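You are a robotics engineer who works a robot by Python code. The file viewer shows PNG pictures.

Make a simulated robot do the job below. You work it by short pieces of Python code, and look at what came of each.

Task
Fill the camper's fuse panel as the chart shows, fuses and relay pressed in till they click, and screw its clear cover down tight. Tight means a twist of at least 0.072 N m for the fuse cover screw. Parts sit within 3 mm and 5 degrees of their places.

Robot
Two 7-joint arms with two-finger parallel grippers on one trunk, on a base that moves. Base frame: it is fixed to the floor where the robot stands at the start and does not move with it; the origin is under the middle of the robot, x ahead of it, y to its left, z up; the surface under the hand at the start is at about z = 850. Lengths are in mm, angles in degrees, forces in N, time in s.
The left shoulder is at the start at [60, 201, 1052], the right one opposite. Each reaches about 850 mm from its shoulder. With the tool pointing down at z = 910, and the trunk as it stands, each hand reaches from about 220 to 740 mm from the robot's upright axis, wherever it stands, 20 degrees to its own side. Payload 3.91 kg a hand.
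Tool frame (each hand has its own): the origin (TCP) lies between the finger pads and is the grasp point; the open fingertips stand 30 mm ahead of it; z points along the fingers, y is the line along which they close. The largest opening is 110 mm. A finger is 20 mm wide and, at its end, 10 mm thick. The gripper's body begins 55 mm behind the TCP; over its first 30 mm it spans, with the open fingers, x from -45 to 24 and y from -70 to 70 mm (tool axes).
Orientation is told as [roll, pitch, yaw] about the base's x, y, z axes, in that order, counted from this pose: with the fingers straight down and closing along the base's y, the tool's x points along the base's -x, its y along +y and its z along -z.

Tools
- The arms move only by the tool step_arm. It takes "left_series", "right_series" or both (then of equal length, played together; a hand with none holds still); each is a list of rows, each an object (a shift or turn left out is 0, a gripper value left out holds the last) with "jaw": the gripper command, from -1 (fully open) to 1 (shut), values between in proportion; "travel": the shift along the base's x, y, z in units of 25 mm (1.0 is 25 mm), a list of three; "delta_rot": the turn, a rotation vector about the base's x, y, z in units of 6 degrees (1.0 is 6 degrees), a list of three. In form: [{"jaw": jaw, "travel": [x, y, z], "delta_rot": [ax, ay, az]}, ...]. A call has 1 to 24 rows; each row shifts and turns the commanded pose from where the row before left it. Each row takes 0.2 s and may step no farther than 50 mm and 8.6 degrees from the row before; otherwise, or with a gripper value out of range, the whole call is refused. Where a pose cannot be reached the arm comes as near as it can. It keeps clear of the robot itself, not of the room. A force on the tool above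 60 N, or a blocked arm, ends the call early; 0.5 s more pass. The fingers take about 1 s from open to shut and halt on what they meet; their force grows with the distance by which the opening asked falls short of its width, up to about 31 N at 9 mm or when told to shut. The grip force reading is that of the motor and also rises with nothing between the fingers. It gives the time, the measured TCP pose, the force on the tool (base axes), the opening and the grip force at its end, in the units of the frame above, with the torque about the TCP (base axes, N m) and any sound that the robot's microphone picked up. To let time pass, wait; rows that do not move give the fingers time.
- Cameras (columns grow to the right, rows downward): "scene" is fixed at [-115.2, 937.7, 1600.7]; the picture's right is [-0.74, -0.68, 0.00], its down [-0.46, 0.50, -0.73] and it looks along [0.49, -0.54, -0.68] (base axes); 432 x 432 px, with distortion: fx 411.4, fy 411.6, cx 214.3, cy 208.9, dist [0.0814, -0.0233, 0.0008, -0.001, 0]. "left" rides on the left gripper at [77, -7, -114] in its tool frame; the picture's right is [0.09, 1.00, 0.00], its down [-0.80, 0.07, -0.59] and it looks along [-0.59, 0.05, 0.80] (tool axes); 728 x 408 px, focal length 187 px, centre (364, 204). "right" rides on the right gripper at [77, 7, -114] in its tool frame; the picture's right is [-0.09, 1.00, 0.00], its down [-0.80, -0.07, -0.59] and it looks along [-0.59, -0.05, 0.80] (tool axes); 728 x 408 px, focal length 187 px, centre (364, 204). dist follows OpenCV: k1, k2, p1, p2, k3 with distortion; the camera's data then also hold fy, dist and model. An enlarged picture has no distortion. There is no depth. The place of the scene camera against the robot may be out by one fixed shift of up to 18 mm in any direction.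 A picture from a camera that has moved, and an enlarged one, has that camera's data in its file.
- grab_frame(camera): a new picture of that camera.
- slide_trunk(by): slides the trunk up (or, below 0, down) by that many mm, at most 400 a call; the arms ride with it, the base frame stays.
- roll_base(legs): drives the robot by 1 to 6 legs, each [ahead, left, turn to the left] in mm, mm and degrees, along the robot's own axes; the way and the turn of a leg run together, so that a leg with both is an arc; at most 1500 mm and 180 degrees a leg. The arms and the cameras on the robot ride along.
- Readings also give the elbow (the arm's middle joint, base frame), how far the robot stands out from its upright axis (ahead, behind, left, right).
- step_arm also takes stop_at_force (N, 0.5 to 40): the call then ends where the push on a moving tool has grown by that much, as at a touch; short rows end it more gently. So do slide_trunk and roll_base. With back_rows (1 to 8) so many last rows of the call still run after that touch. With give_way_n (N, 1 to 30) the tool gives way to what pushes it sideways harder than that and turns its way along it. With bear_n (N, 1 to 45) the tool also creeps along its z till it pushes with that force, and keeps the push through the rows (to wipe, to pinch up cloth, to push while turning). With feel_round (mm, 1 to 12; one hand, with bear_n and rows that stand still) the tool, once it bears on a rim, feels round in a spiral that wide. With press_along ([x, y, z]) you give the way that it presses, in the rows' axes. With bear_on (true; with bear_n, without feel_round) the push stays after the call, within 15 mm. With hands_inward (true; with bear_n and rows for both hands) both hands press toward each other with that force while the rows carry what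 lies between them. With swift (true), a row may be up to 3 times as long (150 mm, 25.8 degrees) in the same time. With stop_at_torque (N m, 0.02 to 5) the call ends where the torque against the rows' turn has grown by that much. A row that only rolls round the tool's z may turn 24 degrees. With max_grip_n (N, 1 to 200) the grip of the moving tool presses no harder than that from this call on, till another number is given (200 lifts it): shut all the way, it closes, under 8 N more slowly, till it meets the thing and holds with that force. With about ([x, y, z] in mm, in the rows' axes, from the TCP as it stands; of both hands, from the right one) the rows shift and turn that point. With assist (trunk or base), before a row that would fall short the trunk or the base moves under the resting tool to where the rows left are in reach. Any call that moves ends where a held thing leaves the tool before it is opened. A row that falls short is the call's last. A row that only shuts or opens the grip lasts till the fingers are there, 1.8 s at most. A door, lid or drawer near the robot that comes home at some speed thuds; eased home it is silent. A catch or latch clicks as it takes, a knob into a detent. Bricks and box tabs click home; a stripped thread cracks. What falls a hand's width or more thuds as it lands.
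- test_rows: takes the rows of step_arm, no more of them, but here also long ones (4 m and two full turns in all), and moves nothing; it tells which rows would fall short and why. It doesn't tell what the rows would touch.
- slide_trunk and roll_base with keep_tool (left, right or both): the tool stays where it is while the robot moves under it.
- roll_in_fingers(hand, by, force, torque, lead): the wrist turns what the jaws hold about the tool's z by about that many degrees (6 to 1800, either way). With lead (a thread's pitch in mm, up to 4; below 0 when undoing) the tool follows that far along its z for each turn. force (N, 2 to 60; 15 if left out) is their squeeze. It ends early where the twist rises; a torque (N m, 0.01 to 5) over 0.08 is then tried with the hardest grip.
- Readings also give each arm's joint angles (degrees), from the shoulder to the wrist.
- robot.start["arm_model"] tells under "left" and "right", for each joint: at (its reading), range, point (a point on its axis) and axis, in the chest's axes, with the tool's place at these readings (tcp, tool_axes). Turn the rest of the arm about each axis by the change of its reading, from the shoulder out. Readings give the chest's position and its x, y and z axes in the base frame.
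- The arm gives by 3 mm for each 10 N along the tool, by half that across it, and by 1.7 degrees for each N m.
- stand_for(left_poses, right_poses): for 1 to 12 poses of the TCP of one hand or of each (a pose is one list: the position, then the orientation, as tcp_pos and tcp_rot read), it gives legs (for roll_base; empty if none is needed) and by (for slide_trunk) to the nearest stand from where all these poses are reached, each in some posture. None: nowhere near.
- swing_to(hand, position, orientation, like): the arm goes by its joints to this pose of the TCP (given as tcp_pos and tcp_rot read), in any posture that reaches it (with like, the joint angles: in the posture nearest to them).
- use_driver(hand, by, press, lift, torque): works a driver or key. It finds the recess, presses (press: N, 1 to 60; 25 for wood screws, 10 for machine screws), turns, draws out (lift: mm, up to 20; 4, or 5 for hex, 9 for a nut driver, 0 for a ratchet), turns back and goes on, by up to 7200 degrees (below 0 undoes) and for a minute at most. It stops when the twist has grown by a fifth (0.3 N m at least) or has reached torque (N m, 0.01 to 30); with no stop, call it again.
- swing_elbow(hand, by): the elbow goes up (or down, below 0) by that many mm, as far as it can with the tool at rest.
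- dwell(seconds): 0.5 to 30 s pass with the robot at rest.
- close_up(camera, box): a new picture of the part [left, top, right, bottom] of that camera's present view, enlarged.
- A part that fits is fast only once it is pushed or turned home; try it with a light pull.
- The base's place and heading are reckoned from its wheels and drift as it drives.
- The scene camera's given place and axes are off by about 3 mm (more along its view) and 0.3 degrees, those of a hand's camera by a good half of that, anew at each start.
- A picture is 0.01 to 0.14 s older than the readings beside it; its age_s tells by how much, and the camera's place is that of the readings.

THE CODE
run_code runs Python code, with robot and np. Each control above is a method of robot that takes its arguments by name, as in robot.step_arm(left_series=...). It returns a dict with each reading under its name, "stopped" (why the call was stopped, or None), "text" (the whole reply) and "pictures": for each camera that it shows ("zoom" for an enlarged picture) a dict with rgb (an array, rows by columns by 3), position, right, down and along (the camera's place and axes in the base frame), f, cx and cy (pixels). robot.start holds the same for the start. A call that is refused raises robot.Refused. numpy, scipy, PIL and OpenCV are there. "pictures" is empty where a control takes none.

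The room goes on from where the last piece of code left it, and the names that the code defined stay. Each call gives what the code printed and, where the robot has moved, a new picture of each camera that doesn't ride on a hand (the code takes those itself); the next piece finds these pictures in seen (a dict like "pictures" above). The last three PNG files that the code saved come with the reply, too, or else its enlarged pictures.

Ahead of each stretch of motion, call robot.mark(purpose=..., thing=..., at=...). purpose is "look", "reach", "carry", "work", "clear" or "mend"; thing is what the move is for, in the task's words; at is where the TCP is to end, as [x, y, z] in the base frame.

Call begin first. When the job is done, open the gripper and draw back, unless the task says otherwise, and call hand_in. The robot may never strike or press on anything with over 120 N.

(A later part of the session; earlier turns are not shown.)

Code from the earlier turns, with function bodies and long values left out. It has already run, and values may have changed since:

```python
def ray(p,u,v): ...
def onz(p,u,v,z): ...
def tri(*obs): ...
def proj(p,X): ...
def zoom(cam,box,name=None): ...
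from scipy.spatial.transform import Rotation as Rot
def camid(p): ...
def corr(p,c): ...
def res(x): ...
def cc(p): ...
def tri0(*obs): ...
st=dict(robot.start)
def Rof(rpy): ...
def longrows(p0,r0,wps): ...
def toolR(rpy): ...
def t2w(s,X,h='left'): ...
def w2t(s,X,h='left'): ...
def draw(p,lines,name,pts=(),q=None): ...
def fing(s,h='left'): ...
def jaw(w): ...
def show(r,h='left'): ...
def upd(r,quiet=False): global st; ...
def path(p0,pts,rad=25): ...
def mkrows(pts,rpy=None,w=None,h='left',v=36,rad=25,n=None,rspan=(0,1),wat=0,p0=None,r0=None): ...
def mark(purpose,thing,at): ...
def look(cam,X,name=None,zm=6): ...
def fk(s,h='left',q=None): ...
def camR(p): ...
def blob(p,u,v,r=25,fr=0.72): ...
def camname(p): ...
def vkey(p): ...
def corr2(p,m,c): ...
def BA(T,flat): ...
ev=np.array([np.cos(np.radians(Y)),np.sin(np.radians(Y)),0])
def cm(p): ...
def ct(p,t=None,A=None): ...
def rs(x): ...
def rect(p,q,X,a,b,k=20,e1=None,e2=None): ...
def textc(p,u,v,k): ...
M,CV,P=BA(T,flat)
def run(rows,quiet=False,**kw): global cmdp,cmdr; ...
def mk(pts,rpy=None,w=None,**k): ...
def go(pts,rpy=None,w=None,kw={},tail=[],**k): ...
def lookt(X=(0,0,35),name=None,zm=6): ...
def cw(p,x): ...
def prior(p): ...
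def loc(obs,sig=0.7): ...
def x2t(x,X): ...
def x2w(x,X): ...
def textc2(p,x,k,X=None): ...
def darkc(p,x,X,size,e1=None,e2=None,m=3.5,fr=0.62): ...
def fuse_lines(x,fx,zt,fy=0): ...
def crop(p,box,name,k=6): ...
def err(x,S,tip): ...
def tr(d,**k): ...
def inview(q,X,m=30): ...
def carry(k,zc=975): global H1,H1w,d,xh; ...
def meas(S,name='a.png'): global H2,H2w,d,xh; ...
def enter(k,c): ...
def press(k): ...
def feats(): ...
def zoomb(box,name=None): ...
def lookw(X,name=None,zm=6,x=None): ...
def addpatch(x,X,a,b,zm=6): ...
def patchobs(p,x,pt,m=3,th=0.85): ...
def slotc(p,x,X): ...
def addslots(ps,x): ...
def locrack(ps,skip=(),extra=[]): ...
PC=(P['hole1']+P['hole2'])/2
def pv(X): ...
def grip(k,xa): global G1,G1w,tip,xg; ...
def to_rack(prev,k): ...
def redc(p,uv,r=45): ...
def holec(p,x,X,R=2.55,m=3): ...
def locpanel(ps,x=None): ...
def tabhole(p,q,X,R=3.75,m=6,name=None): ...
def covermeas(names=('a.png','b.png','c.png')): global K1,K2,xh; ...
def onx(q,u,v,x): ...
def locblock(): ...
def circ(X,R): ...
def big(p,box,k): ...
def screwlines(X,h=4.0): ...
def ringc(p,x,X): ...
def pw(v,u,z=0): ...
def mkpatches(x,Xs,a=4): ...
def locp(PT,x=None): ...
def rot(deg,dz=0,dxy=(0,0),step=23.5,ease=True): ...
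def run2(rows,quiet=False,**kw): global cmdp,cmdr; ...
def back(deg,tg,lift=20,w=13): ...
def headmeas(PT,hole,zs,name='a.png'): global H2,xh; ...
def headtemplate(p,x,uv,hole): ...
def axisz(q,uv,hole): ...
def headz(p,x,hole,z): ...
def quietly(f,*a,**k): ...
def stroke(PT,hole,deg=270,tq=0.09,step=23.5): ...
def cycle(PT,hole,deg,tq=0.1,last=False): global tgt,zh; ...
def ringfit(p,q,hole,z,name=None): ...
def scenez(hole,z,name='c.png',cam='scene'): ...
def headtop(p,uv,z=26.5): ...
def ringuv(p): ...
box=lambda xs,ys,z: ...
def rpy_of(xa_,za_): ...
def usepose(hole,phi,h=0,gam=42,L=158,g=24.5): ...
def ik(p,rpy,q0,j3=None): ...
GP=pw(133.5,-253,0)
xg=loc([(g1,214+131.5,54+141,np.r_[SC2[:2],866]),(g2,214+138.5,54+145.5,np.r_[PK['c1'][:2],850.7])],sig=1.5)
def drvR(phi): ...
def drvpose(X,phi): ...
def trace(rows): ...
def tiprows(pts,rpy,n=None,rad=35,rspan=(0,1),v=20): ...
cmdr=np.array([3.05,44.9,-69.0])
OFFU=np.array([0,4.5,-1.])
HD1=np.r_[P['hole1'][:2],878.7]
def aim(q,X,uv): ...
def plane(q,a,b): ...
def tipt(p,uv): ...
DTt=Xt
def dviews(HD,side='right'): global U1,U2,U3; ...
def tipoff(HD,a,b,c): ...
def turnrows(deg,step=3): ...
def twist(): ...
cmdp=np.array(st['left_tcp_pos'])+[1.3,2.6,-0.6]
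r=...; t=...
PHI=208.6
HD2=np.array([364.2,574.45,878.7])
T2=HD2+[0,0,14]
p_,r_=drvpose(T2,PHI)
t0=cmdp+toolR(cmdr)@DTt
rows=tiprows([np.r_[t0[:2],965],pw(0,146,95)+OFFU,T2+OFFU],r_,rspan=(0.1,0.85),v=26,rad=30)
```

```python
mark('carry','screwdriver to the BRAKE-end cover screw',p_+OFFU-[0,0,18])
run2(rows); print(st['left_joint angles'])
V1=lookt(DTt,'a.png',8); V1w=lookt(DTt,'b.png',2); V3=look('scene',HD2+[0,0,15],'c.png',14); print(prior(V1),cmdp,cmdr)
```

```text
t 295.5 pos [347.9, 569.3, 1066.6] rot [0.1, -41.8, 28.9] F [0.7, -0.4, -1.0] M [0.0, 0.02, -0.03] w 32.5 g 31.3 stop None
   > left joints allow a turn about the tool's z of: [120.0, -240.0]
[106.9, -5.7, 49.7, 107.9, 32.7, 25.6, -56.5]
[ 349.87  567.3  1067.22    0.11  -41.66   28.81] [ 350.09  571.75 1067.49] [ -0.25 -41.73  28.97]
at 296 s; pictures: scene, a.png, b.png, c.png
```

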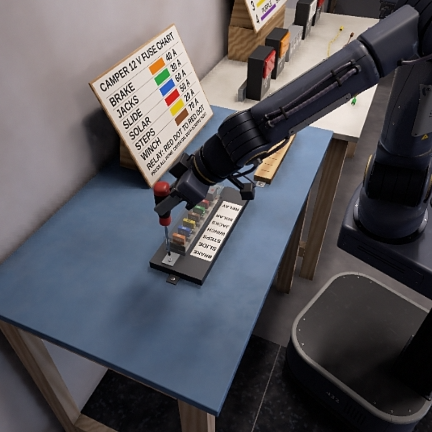

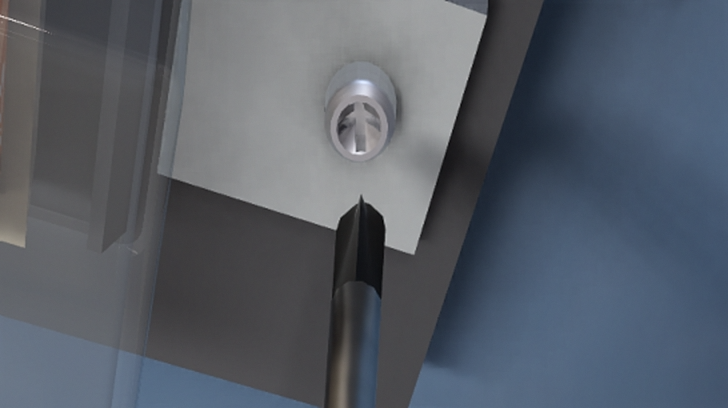

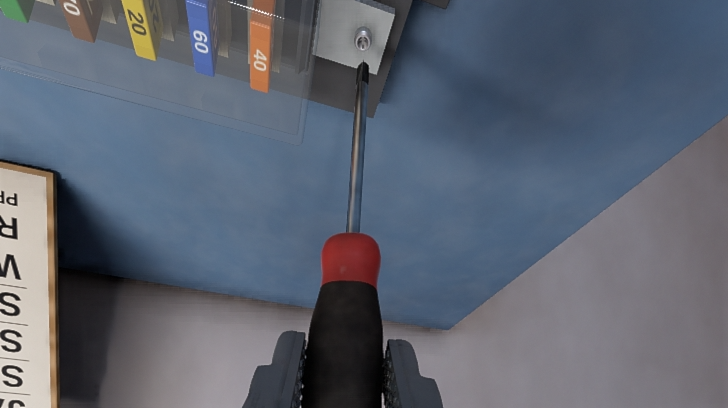

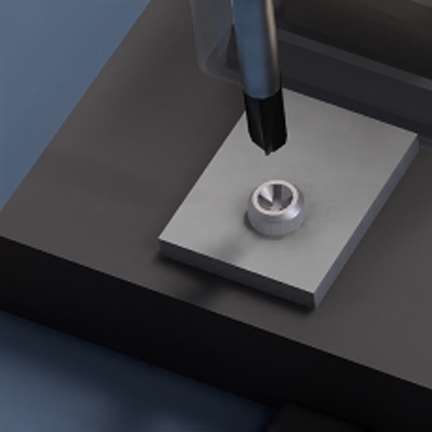

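```python
x=prior(V1)
X,e=tri((aim(cw(V1,x),HD2,(359,128)),361,203.5),(aim(cm(V3),HD2,(274.5,196)),268.5,152)); print(X-HD2,e)
d=HD2-X+[0,0,2.0]
go([cmdp+d*[0.8,0.8,1]],None,n=4,kw=dict(stop_at_force=3))
dviews(HD2)
```

```text
[-0.53  0.72 11.94] [0.16, 0.16]
t 296.6 pos [350.4, 568.9, 1059.0] rot [0.1, -41.8, 28.9] F [-0.1, -0.1, -1.5] M [0.01, 0.02, 0.0] w 32.5 g 31.1 stop None
   > left joints allow a turn about the tool's z of: [120.0, -240.0]
at 297 s; pictures: scene, a.png
```

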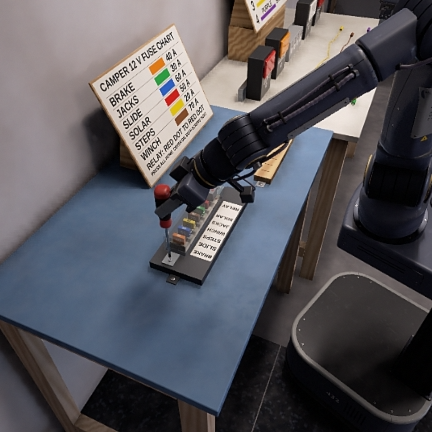

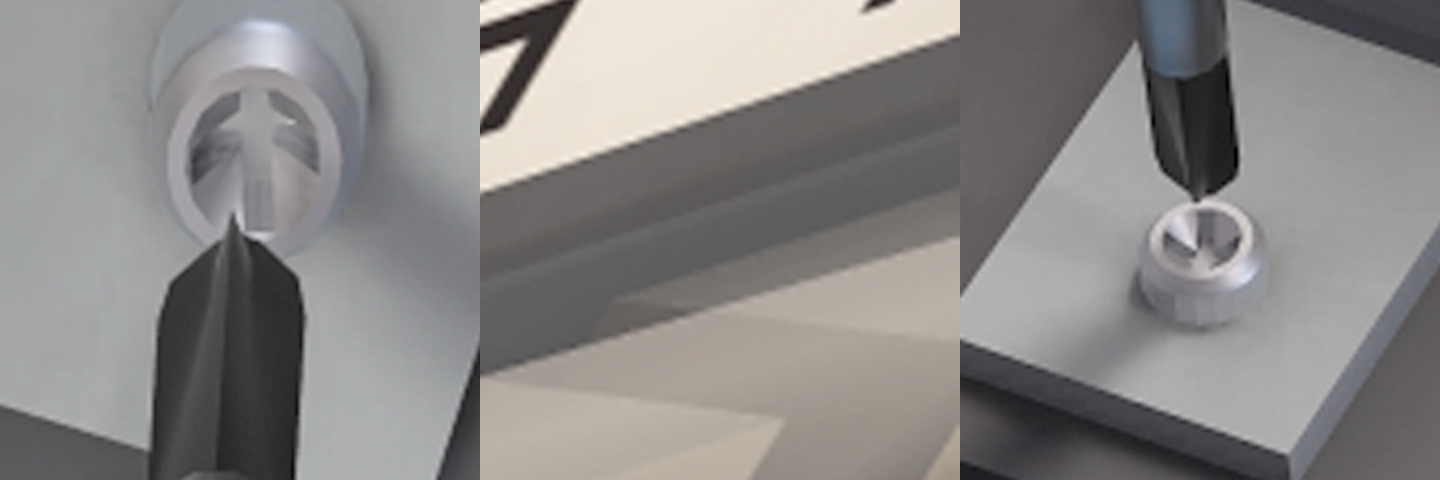

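```python
o=tipoff(HD2,((255,161),(234,236)),(None,None),((1203,239),(1198,196)))
mark('work','tighten the BRAKE-end cover screw with the screwdriver',cmdp-[0,0,7])
z0=st['left_tcp_pos'][2]; c0=cmdp.copy()
run2([tr([-o[0]*0.8,-o[1]*0.8,-1.0])]+[tr([0,0,-1.0])]*10,stop_at_force=7)
dviews(HD2); print(z0-st['left_tcp_pos'][2])
```

```text
tip-head [ 0.58 -0.46  3.7 ] [0.04, 0.04]
t 299.3 pos [348.6, 568.2, 1051.0] rot [0.3, -41.9, 28.7] F [-0.2, 1.1, -0.6] M [0.09, -0.07, 0.02] w 32.5 g 31.3 stop stopped in row 11 (left hand): the force on the tool changed by as much as was asked; the commanded pose now lies on the row's line, as far along as the tool got
   > left joints allow a turn about the tool's z of: [120.0, -240.0]
   > stopped in row 11 (left hand): the force on the tool changed by as much as was asked; the commanded pose now lies on the row's line, as far along as the tool got
8.0
at 299 s; pictures: scene, a.png
```

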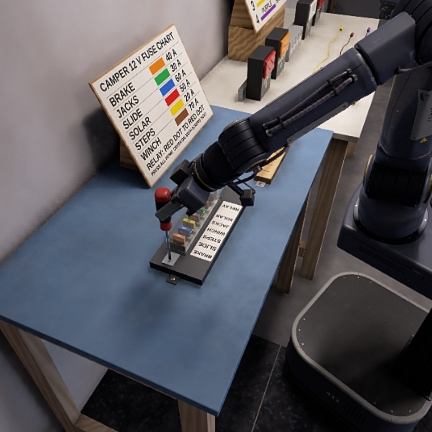

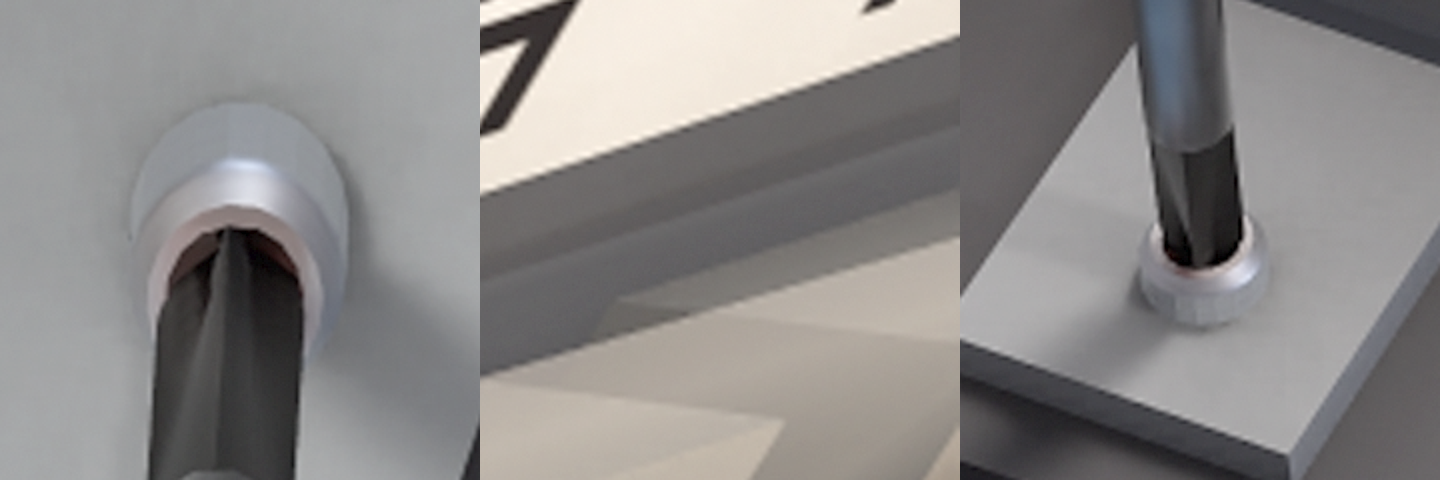

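```python
cmdp[2]=1050.2
run2([tr([0,0,-1.5])]*3); twist()
r=run2(turnrows(-45),stop_at_torque=0.16); twist()
if r['stopped'] and 'heard' not in r['text']:
    cmdp=np.array(st['left_tcp_pos'])+[1.3,2.6,-0.6]
    r=run2([tr([0,0,-2.0])]*2+turnrows(-2.4,1.2)+[{}]); t=twist()
    for i in range(2): upd(robot.dwell(seconds=0.5)); twist()
dviews(HD2)
```

```text
t 300.3 pos [348.6, 566.4, 1049.8] rot [0.5, -42.1, 28.6] F [-0.3, -0.2, 10.6] M [0.01, -0.05, 0.0] w 32.5 g 30.9 stop None
   > left joints allow a turn about the tool's z of: [110.0, -240.0]
twist 0.000
t 301.6 pos [347.2, 571.1, 1050.2] rot [0.1, -41.7, 20.8] F [-1.2, -0.6, 1.5] M [-0.06, 0.07, 0.01] w 32.5 g 31.1 stop stopped in row 4 (left hand): the torque grew by the amount asked; the commanded pose is now the measured one
   > left joints allow a turn about the tool's z of: [100.0, -240.0]
   > stopped in row 4 (left hand): the torque grew by the amount asked; the commanded pose is now the measured one
twist 0.012
t 302.7 pos [347.1, 571.5, 1050.9] rot [0.2, -42.0, 19.0] F [-1.3, -0.7, 11.3] M [-0.03, -0.03, 0.21] w 32.5 g 30.9 stop None
   > left joints allow a turn about the tool's z of: [100.0, -240.0]
twist 0.213
t 303.2 pos [347.1, 571.5, 1050.9] rot [0.2, -42.1, 19.0] F [-1.4, -0.6, 12.3] M [-0.06, -0.01, 0.12] w 32.5 g 31.1 stop None
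   > left_mean force: [-0.77, -0.57, 11.12]
   > right_mean force: [0.11, 0.12, 0.18]
twist 0.121
t 303.7 pos [347.1, 571.5, 1050.9] rot [0.2, -42.1, 18.9] F [-1.1, -0.5, 11.3] M [-0.01, -0.02, 0.14] w 32.5 g 31.2 stop None
   > left_mean force: [-0.83, -0.18, 11.15]
   > right_mean force: [0.22, -0.35, 0.05]
twist 0.141
at 304 s; pictures: scene, a.png
```

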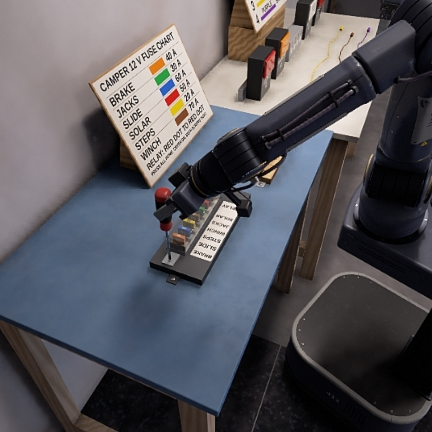

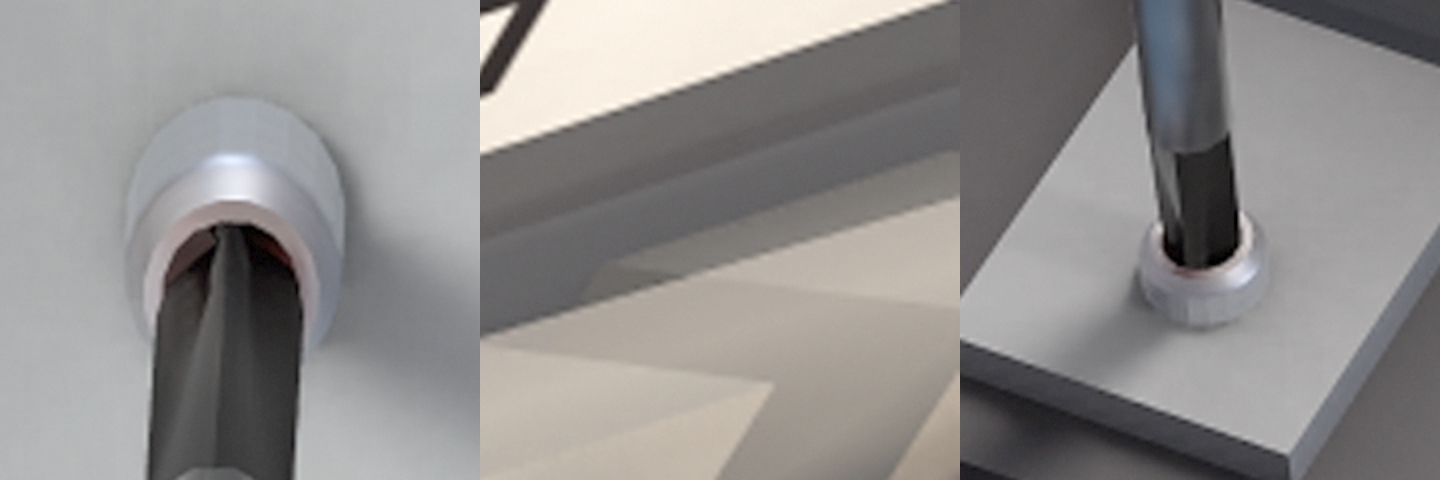

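```python
t0=cmdp+toolR(cmdr)@DTt
rB=np.array([3.0,44.9,-69.05]); pB=xg[:3]+[0.15,4.4,-1.0]-4*ev; tB=pB+toolR(rB)@DTt
rows=tiprows([np.r_[t0[:2],960],pw(85,60,90)+OFFU,tB+[0,0,75]-14*ev,tB+[0,0,18]],rB,rspan=(0.1,0.84),v=24,rad=35)
trace(rows); print(robot.test_rows(left_series=rows+[tr([0,0,-20])])['text'] if len(rows)<24 else robot.test_rows(left_series=rows)['text'])
```

```text
tcp [ 348.  574. 1049.] tip(v,u,z) [  1. 141.   3.] chart clear 167
tcp [ 348.  574. 1061.] tip(v,u,z) [  1. 141.  15.] chart clear 172
tcp [ 348.  574. 1081.] tip(v,u,z) [  1. 141.  34.] chart clear 181
tcp [ 360.  568. 1100.] tip(v,u,z) [  1. 141.  54.] chart clear 189
tcp [ 379.  558. 1118.] tip(v,u,z) [  3. 139.  72.] chart clear 195
tcp [ 406.  543. 1128.] tip(v,u,z) [ 13. 130.  86.] chart clear 192
tcp [ 437.  524. 1127.] tip(v,u,z) [ 27. 117.  89.] chart clear 180
tcp [ 466.  505. 1120.] tip(v,u,z) [ 42. 104.  89.] chart clear 167
tcp [ 494.  485. 1111.] tip(v,u,z) [56. 91. 89.] chart clear 154
tcp [ 520.  464. 1101.] tip(v,u,z) [70. 78. 89.] chart clear 141
tcp [ 542.  440. 1088.] tip(v,u,z) [81. 62. 87.] chart clear 130
tcp [ 560.  413. 1073.] tip(v,u,z) [89. 45. 85.] chart clear 119
tcp [ 572.  385. 1057.] tip(v,u,z) [94. 26. 82.] chart clear 104
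tcp [ 581.  357. 1039.] tip(v,u,z) [98.  7. 78.] chart clear 91
tcp [ 588.  330. 1021.] tip(v,u,z) [101. -11.  74.] chart clear 81
tcp [ 593.  304. 1003.] tip(v,u,z) [105. -30.  71.] chart clear 73
tcp [596. 279. 985.] tip(v,u,z) [109. -49.  67.] chart clear 67
tcp [597. 256. 966.] tip(v,u,z) [113. -67.  63.] chart clear 63
tcp [601. 239. 950.] tip(v,u,z) [118. -83.  53.] chart clear 56
tcp [609. 234. 933.] tip(v,u,z) [123. -90.  36.] chart clear 44
tcp [613. 235. 914.] tip(v,u,z) [128. -91.  17.] chart clear 32
tcp [616. 236. 903.] tip(v,u,z) [130. -91.   6.] chart clear 24
tcp [617. 236. 899.] tip(v,u,z) [131. -91.   2.] chart clear 22
every row is in reach
at 304 s; pictures: scene
```

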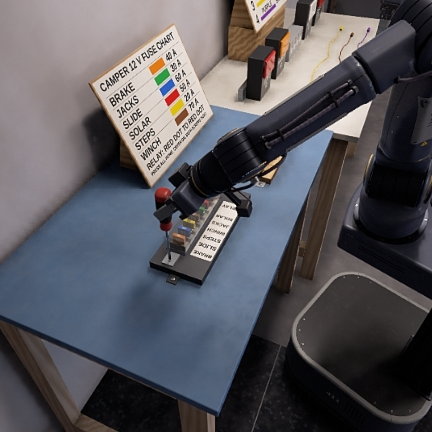

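```python
mark('carry','screwdriver back to its place',pB)
run2(rows); print(st['left_joint angles'],st['left_elbow'])
G1b=lookt((0,0,45),name='a.png',zm=2.5); x0=prior(G1b); print(x0,cmdp,cmdr)
G2b=lookt(DTt,'b.png',8); look('scene',GP+[0,0,30],'c.png',5);
```

```text
t 308.6 pos [617.0, 232.3, 900.0] rot [2.9, 44.5, -69.0] F [0.7, -0.2, -1.7] M [-0.07, 0.0, -0.02] w 32.5 g 30.8 stop None
   > left joints allow a turn about the tool's z of: [120.0, -220.0]
[-2.9, 74.6, 19.0, 42.6, -73.3, 102.7, -44.3] [385.6, 217.4, 1141.2]
[615.62 229.24 898.57   2.94  44.58 -69.03] [616.92 236.41 898.8 ] [  3.    44.9  -69.05]
at 309 s; pictures: scene, a.png, b.png, c.png
```

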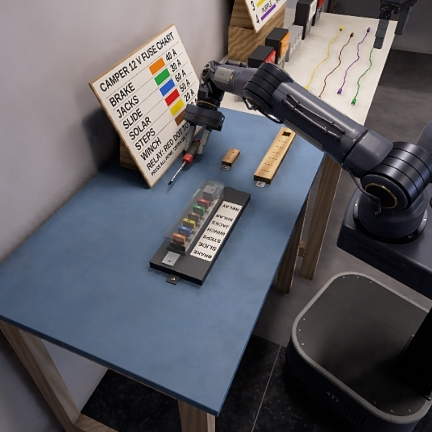

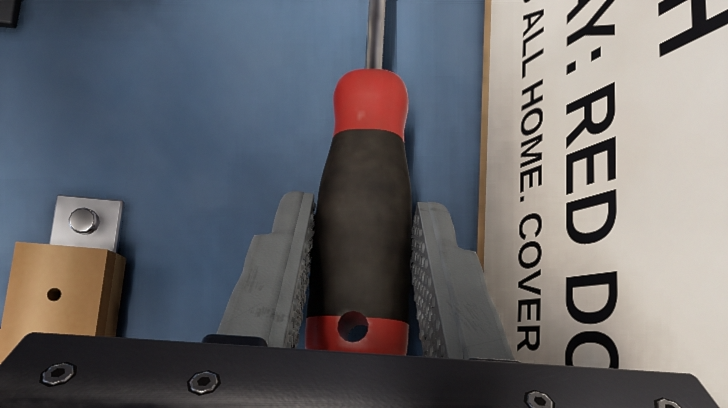

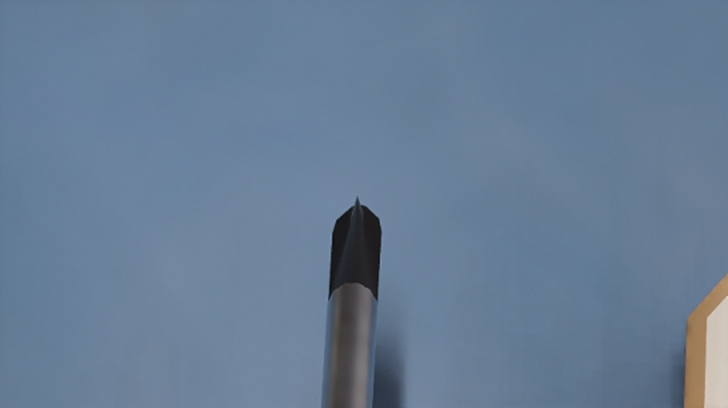

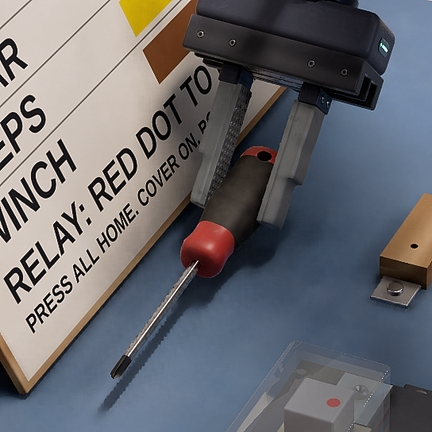

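```python
r=run2([tr([0,0,-4]),tr([0,0,-5]),tr([0,0,-4]),tr([0,0,-2])]+[tr([0,0,-1.2])]*5,stop_at_force=3.5)
assert st['left_tcp_pos'][2]<885
mark('clear','screwdriver',[420,250,1110])
run2([{'jaw':jaw(44)}])
lookt((0,0,45),name='a.png',zm=2.5); look('scene',GP+[0,0,30],'c.png',5);
```

```text
t 310.8 pos [616.7, 232.5, 882.5] rot [3.2, 44.8, -69.0] F [1.0, -0.8, 0.3] M [-0.02, -0.03, 0.0] w 32.5 g 30.1 stop stopped in row 8 (left hand): the force on the tool changed by as much as was asked; the commanded pose now lies on the row's line, as far along as the tool got
   > left joints allow a turn about the tool's z of: [130.0, -220.0]
   > stopped in row 8 (left hand): the force on the tool changed by as much as was asked; the commanded pose now lies on the row's line, as far along as the tool got
t 312.2 pos [616.7, 232.6, 882.8] rot [3.0, 44.8, -69.1] F [-1.0, 0.5, -0.2] M [-0.02, 0.01, -0.02] w 44.2 g 0.0 stop None
   > left_mean force: [-0.17, 0.03, 0.03]
   > right_mean force: [-0.04, -0.2, -0.28]
   > left joints allow a turn about the tool's z of: [130.0, -220.0]
at 312 s; pictures: scene, a.png, c.png
```

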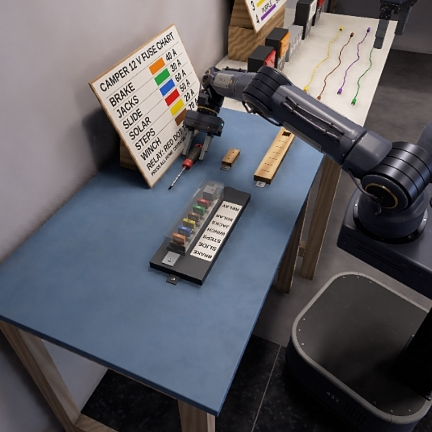

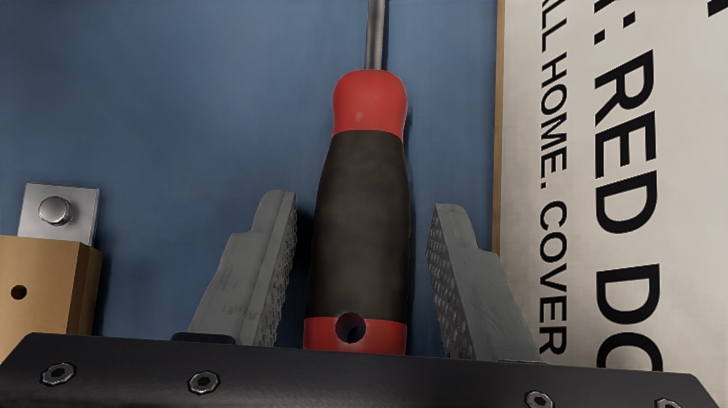

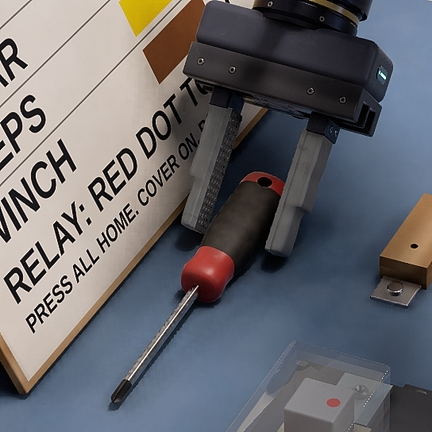

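```python
go([cmdp+[0,0,85]-4*ev,[420,250,1110]],[0,0,-40],w=110,wat=0.45,rad=35,v=30,rspan=(0.22,1))
look('scene',PC+[0,0,25],'a.png',3.6); look('right',P['hole1']+[0,0,5],'b.png',14); look('scene',P['hole2']+[0,0,15],'c.png',12)
for k,X in(('far',P['hole2']),): print(scenez(X,878.7,None))
```

```text
t 315.2 pos [417.6, 246.9, 1112.2] rot [0.2, 0.0, -39.8] F [-0.5, 0.1, 0.6] M [0.01, 0.01, -0.01] w 109.7 g 0.1 stop None
   > left joints allow a turn about the tool's z of: [180.0, -200.0]
scene head top 878.69
878.6932537098833
at 315 s; pictures: scene, a.png, b.png, c.png
```

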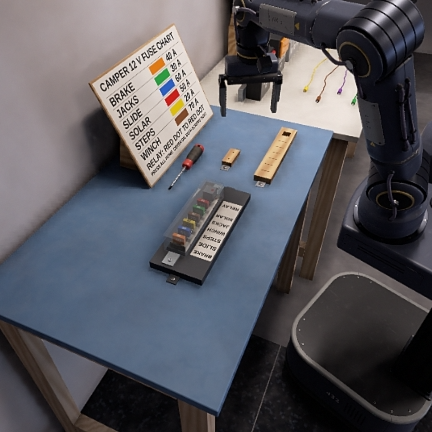

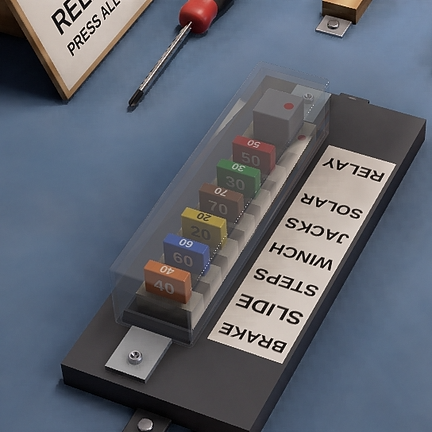

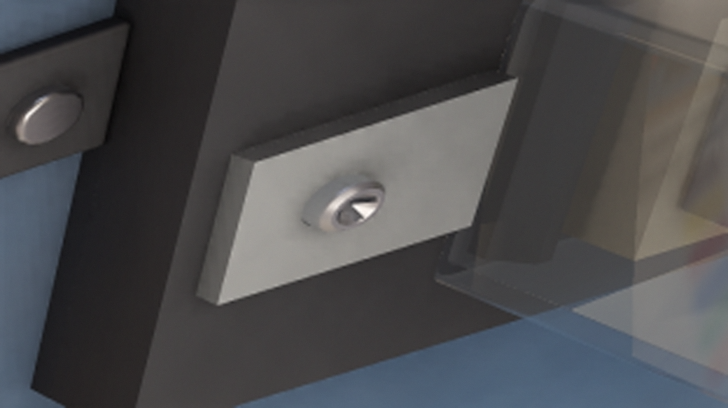

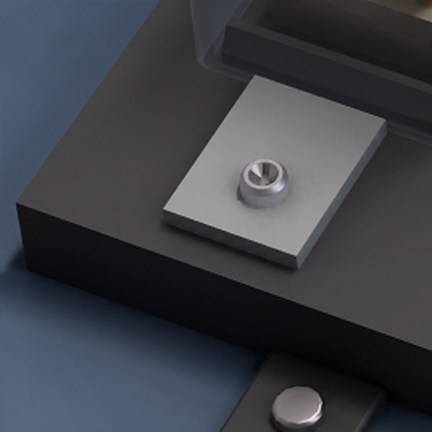

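Request:
hand_in()

```text
Handed in.
```

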